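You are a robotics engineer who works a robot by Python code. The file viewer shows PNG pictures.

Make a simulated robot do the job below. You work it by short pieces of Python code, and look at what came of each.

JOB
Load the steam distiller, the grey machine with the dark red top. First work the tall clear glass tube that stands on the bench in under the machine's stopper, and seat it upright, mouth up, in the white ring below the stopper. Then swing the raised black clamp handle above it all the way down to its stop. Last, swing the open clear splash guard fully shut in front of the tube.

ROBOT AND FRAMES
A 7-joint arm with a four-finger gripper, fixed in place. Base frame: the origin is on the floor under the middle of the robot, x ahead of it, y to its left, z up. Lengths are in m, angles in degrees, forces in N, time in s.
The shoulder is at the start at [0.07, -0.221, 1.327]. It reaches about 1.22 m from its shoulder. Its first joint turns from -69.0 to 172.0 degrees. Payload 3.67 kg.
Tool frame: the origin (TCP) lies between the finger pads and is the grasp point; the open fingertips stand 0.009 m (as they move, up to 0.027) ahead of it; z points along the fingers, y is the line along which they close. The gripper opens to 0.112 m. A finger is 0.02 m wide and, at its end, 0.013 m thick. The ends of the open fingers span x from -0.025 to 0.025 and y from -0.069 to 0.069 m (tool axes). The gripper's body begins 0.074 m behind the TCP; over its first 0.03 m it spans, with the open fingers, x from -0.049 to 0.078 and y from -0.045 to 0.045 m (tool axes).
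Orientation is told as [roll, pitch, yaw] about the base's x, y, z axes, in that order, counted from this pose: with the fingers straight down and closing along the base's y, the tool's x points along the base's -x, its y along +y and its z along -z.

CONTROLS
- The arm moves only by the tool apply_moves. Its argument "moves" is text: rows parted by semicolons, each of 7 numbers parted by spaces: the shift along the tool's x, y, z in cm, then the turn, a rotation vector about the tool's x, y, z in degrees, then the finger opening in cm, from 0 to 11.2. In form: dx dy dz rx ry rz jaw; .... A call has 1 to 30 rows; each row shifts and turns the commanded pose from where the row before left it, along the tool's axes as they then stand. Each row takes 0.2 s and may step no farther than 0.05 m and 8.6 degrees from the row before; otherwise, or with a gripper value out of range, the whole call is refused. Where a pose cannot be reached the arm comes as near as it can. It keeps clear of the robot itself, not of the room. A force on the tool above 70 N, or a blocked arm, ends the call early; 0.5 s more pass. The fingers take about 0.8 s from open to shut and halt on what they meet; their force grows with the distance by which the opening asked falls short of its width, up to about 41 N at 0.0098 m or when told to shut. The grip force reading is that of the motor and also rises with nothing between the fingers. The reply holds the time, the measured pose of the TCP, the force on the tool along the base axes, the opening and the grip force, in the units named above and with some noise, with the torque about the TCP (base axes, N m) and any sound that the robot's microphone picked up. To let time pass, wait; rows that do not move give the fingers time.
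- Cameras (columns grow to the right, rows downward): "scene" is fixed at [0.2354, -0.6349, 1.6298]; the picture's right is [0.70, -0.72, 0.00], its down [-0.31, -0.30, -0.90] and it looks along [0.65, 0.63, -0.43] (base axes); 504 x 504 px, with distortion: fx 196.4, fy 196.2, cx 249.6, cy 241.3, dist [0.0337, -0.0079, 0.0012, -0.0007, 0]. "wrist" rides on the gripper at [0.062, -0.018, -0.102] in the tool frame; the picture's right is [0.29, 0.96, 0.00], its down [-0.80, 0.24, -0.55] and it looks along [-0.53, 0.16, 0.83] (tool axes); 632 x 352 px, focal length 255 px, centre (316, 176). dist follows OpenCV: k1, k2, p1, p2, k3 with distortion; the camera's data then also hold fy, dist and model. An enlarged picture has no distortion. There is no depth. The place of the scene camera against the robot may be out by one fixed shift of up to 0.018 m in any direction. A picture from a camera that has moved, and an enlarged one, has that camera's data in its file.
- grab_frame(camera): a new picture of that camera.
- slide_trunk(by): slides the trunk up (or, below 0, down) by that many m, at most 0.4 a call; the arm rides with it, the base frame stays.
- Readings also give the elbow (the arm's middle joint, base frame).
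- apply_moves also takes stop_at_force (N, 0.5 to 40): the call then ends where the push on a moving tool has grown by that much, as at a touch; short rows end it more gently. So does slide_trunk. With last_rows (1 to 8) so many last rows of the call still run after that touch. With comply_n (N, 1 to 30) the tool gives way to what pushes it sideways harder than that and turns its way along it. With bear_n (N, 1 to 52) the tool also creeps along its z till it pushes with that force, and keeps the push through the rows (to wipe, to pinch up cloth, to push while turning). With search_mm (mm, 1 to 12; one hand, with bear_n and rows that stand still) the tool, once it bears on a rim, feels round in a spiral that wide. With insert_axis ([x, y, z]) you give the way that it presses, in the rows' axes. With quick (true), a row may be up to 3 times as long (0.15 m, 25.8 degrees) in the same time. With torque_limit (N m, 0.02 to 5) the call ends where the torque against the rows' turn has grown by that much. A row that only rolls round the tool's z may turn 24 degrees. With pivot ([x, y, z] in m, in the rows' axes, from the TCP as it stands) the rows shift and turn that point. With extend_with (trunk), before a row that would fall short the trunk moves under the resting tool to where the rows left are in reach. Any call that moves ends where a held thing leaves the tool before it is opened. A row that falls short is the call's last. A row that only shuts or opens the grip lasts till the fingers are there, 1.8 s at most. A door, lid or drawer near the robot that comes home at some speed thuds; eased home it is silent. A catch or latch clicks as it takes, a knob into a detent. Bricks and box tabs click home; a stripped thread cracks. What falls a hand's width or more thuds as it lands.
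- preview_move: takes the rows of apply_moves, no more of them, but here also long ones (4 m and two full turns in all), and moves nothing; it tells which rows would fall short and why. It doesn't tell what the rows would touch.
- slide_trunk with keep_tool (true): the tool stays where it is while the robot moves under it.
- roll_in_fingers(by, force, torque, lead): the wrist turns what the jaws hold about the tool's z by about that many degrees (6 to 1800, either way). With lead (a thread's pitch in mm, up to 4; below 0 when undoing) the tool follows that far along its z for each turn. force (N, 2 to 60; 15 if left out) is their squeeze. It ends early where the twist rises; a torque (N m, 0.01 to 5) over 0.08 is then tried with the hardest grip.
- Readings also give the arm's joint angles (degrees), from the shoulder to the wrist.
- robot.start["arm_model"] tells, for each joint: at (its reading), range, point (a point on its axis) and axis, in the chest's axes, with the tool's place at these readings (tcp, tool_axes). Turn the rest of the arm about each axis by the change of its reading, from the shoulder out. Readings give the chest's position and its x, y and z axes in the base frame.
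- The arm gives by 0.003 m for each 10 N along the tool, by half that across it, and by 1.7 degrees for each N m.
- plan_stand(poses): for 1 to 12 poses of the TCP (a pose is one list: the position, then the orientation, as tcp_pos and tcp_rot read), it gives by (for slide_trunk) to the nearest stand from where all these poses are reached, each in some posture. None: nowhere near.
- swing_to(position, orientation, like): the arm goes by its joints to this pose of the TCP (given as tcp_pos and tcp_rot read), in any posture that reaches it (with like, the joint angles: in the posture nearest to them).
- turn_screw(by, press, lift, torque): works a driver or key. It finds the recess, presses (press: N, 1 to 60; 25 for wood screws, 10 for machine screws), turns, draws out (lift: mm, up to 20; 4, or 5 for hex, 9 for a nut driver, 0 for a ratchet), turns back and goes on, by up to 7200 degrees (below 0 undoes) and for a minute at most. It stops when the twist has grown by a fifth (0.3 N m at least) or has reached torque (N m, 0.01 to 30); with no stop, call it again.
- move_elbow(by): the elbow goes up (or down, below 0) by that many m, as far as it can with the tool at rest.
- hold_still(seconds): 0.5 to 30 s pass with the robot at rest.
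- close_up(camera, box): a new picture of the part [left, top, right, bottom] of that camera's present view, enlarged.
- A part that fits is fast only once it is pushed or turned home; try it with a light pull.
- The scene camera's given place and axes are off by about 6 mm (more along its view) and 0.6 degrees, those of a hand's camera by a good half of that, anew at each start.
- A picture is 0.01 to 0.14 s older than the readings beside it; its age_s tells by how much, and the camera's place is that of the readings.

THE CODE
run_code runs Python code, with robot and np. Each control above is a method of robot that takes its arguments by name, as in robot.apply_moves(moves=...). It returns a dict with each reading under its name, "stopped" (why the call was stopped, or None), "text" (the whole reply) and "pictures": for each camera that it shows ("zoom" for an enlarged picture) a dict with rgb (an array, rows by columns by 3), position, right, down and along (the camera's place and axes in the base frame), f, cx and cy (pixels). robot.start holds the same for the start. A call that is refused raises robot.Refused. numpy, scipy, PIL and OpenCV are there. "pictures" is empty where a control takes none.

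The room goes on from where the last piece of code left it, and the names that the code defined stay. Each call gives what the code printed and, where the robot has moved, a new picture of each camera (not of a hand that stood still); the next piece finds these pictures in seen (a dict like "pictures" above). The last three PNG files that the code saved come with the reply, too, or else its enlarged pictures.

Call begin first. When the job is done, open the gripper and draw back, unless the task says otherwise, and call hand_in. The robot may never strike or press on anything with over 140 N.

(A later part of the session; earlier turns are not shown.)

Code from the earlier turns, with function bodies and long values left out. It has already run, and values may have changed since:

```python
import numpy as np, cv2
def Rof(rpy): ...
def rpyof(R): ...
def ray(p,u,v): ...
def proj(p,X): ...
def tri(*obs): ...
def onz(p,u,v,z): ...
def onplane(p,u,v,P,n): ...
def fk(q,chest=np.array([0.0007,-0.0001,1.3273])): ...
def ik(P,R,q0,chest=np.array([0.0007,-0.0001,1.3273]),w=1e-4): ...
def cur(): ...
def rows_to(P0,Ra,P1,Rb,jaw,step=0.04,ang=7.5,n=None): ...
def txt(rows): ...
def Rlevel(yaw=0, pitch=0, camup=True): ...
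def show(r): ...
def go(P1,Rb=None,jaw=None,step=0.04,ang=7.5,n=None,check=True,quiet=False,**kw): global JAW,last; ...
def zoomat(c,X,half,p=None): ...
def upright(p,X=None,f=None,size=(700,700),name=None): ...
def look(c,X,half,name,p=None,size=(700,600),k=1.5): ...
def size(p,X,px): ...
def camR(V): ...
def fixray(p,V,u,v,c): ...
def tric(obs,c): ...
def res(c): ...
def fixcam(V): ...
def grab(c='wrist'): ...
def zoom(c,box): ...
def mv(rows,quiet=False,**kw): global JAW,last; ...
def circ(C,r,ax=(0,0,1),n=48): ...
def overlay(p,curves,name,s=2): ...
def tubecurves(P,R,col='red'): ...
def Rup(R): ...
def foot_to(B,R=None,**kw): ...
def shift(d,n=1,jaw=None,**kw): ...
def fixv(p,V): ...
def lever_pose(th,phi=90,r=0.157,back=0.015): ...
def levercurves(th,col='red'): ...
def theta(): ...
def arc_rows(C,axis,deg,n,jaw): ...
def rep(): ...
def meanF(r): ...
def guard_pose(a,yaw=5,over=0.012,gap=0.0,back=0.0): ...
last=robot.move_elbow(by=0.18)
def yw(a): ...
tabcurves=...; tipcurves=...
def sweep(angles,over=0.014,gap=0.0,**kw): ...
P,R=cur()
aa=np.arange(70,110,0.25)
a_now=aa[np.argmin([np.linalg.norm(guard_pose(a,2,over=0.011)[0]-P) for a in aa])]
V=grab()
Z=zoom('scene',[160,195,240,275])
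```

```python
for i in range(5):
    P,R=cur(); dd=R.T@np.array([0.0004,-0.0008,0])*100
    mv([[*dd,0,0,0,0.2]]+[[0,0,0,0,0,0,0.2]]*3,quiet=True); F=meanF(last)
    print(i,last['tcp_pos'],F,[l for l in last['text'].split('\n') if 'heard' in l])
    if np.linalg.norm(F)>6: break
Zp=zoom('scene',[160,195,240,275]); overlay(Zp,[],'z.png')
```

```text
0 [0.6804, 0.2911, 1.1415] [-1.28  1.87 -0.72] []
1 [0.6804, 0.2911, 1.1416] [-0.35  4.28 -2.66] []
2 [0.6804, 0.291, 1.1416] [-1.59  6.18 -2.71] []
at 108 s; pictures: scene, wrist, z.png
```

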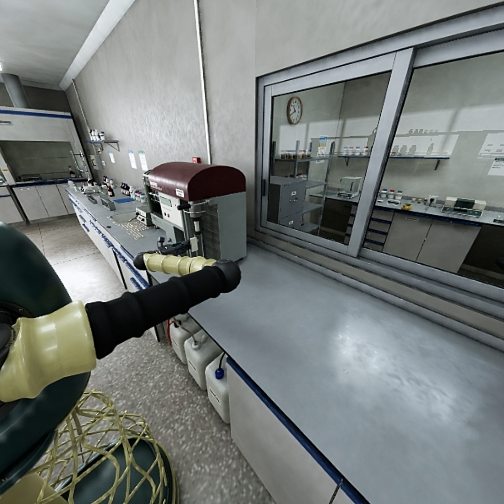

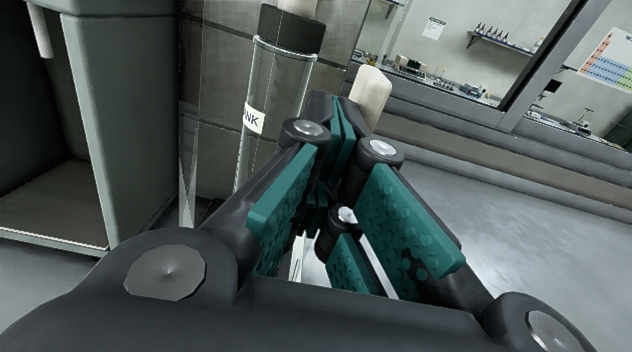

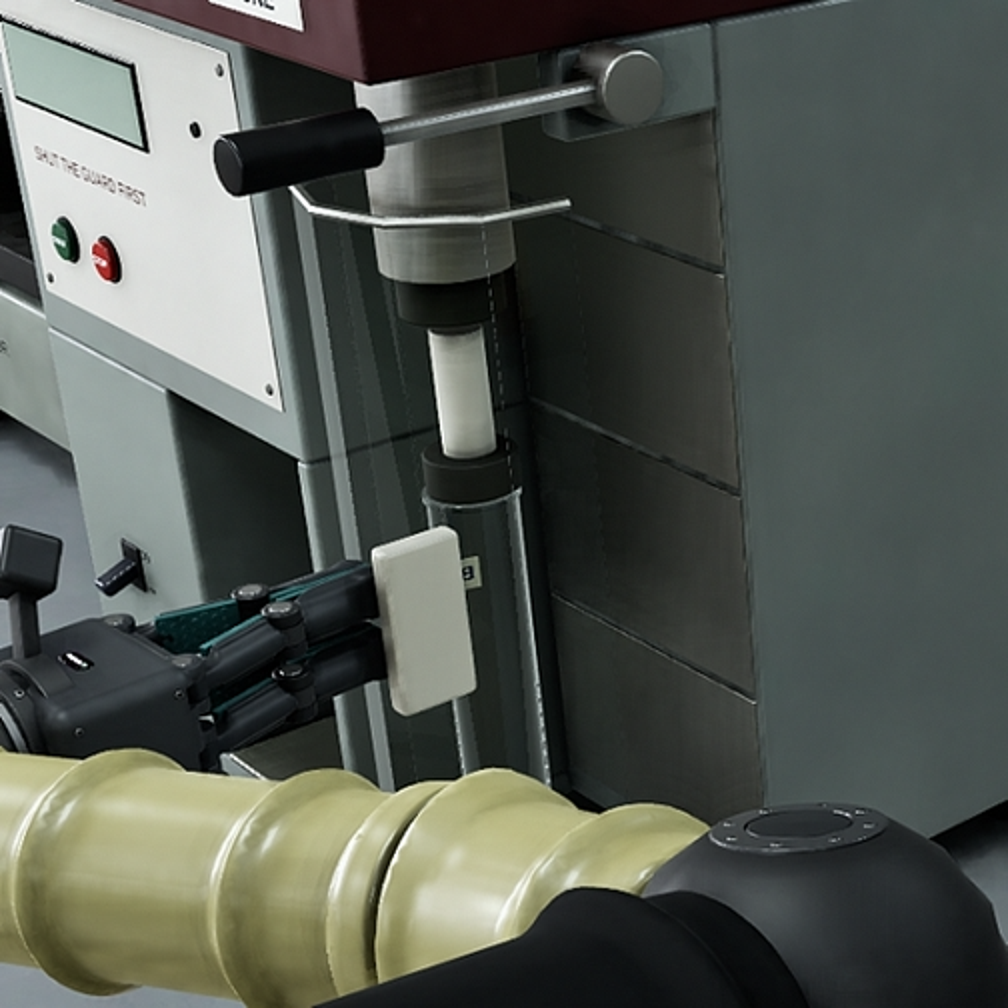

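```python
shift([-0.006,0.008,0],n=2)
shift([-0.08,0,0],n=6)
go([0.54,0.27,1.2],Rlevel(15,3),jaw=11.2,step=0.02,ang=4)
last=robot.hold_still(seconds=3); show(last)
V=grab(); L1=upright(V,size=(900,800),f=420,name='l1.png')
L2=look('wrist',[0.77,0.32,0.95],55,'l2.png',V,k=1.2)
Zq=zoom('scene',[160,195,240,275]); overlay(Zq,[],'z.png')
```

```text
t 109.0 stopped None pos [0.6763, 0.2963, 1.1417] rot [171.4, 89.7, -6.7] F [-0.2, 1.2, 0.1] T [-0.04, 0.03, -0.03] w 0.0 ff 33.9 q [79.9, -1.9, 77.5, 105.5, -10.7, 107.4, 99.1] elbow [0.5784, -0.1711, 1.2224]
   ["joints allow a turn about the tool's z of: [120.0, -150.0]"]
t 110.6 stopped None pos [0.5967, 0.2961, 1.1419] rot [155.4, 89.8, -22.4] F [0.5, -0.6, 0.4] T [0.0, -0.01, -0.01] w 0.0 ff 33.6 q [73.4, -3.6, 79.7, 111.9, -17.9, 115.1, 92.2] elbow [0.564, -0.1532, 1.1734]
   ["joints allow a turn about the tool's z of: [120.0, -260.0]"]
t 112.1 stopped None pos [0.539, 0.2705, 1.2013] rot [2.5, 87.0, -162.5] F [0.3, -0.5, 0.1] T [0.0, 0.02, -0.01] w 0.1121 ff 0.1 q [76.7, 1.3, 83.5, 126.6, -12.5, 110.8, 88.3] elbow [0.5746, -0.2003, 1.2036]
   ["joints allow a turn about the tool's z of: [130.0, -160.0]"]
t 115.1 stopped None pos [0.5374, 0.2713, 1.2012] rot [2.5, 87.1, -162.6] F [-0.5, -0.7, 0.6] T [-0.02, 0.05, -0.01] w 0.1121 ff 0.1 q [76.7, 1.2, 83.4, 126.5, -12.6, 110.8, 88.3] elbow [0.5749, -0.1949, 1.199]
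   ['mean force: [-0.01, 0.16, 0.05]']
at 115 s; pictures: scene, wrist, l1.png, l2.png, z.png
```

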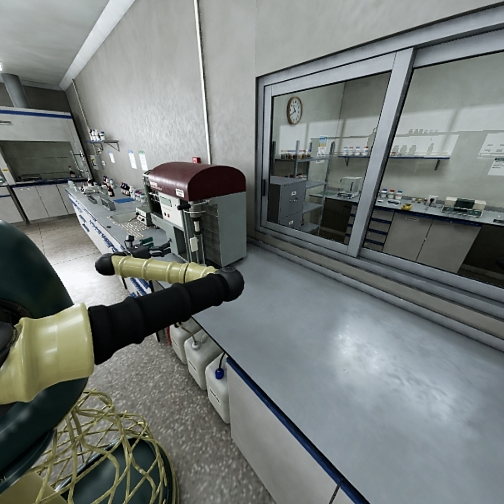

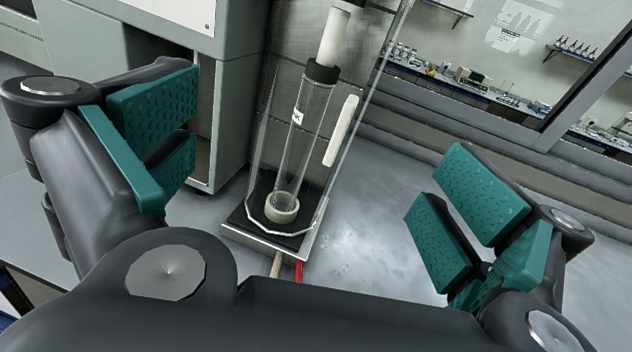

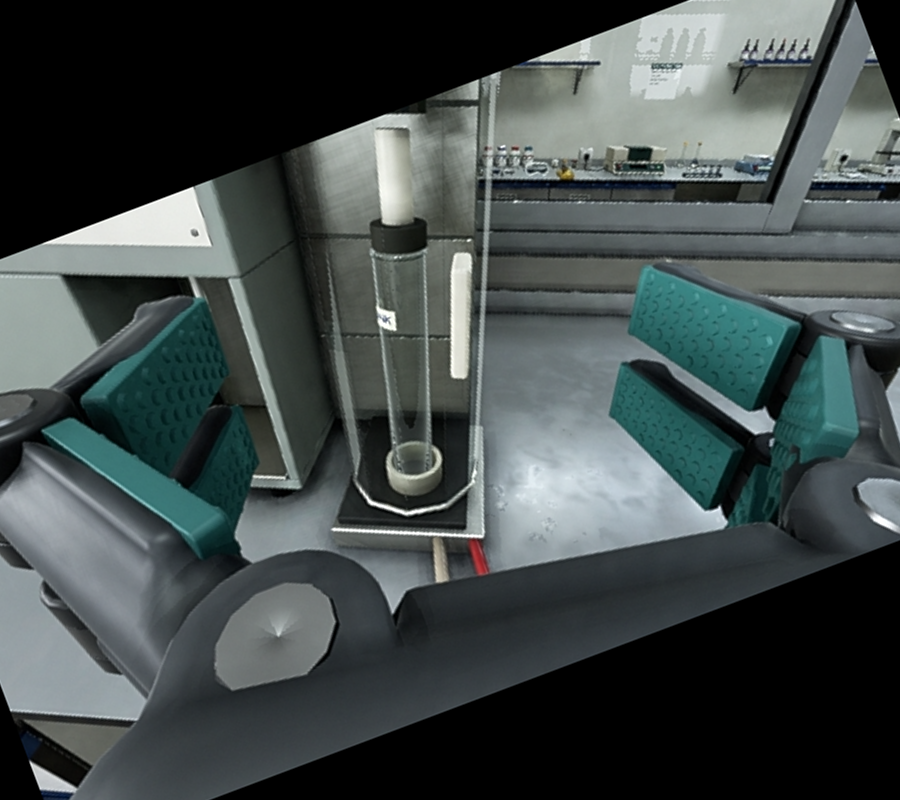

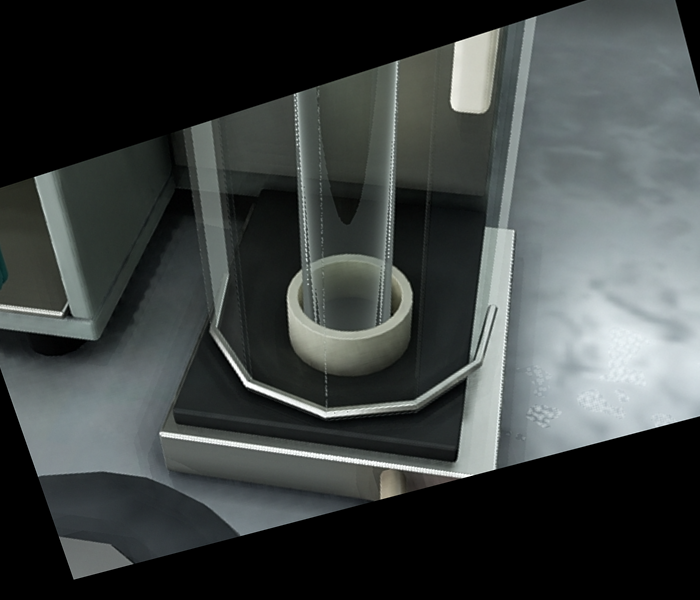

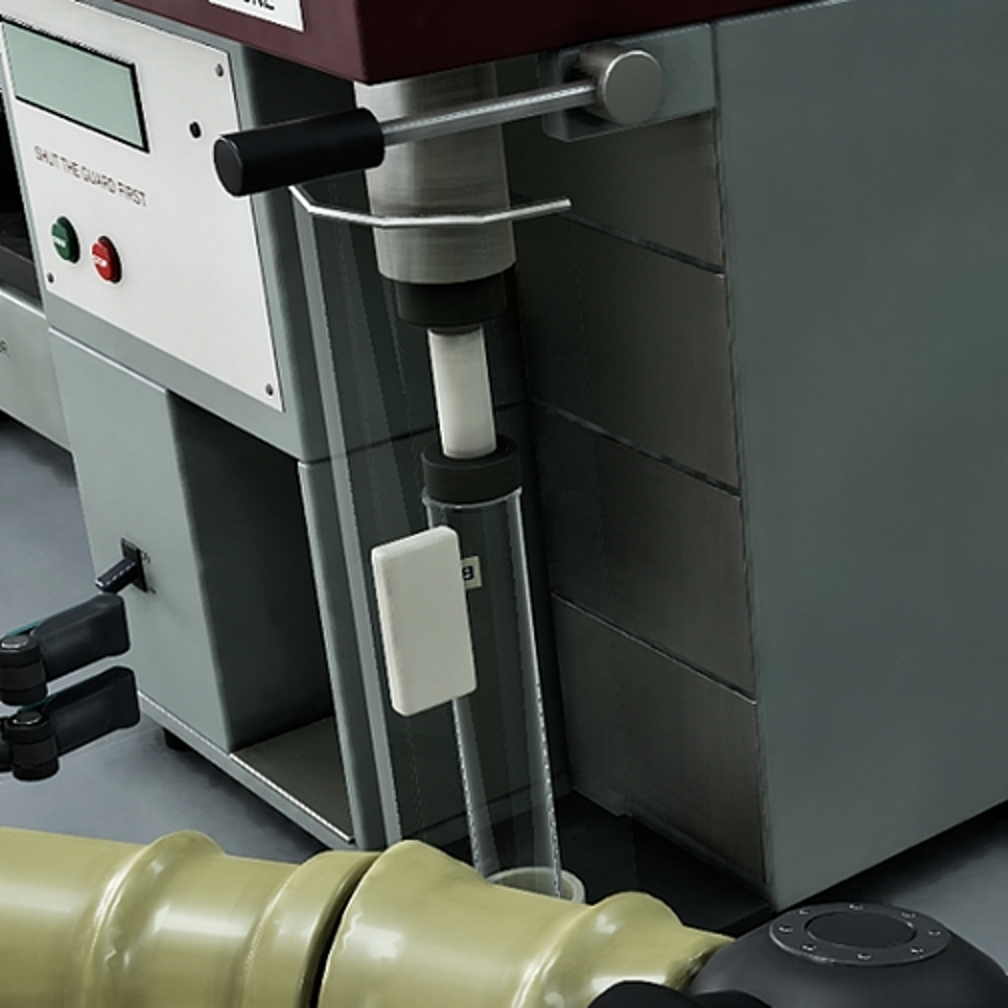

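Request:
hand_in()

```text
Handed in.
```

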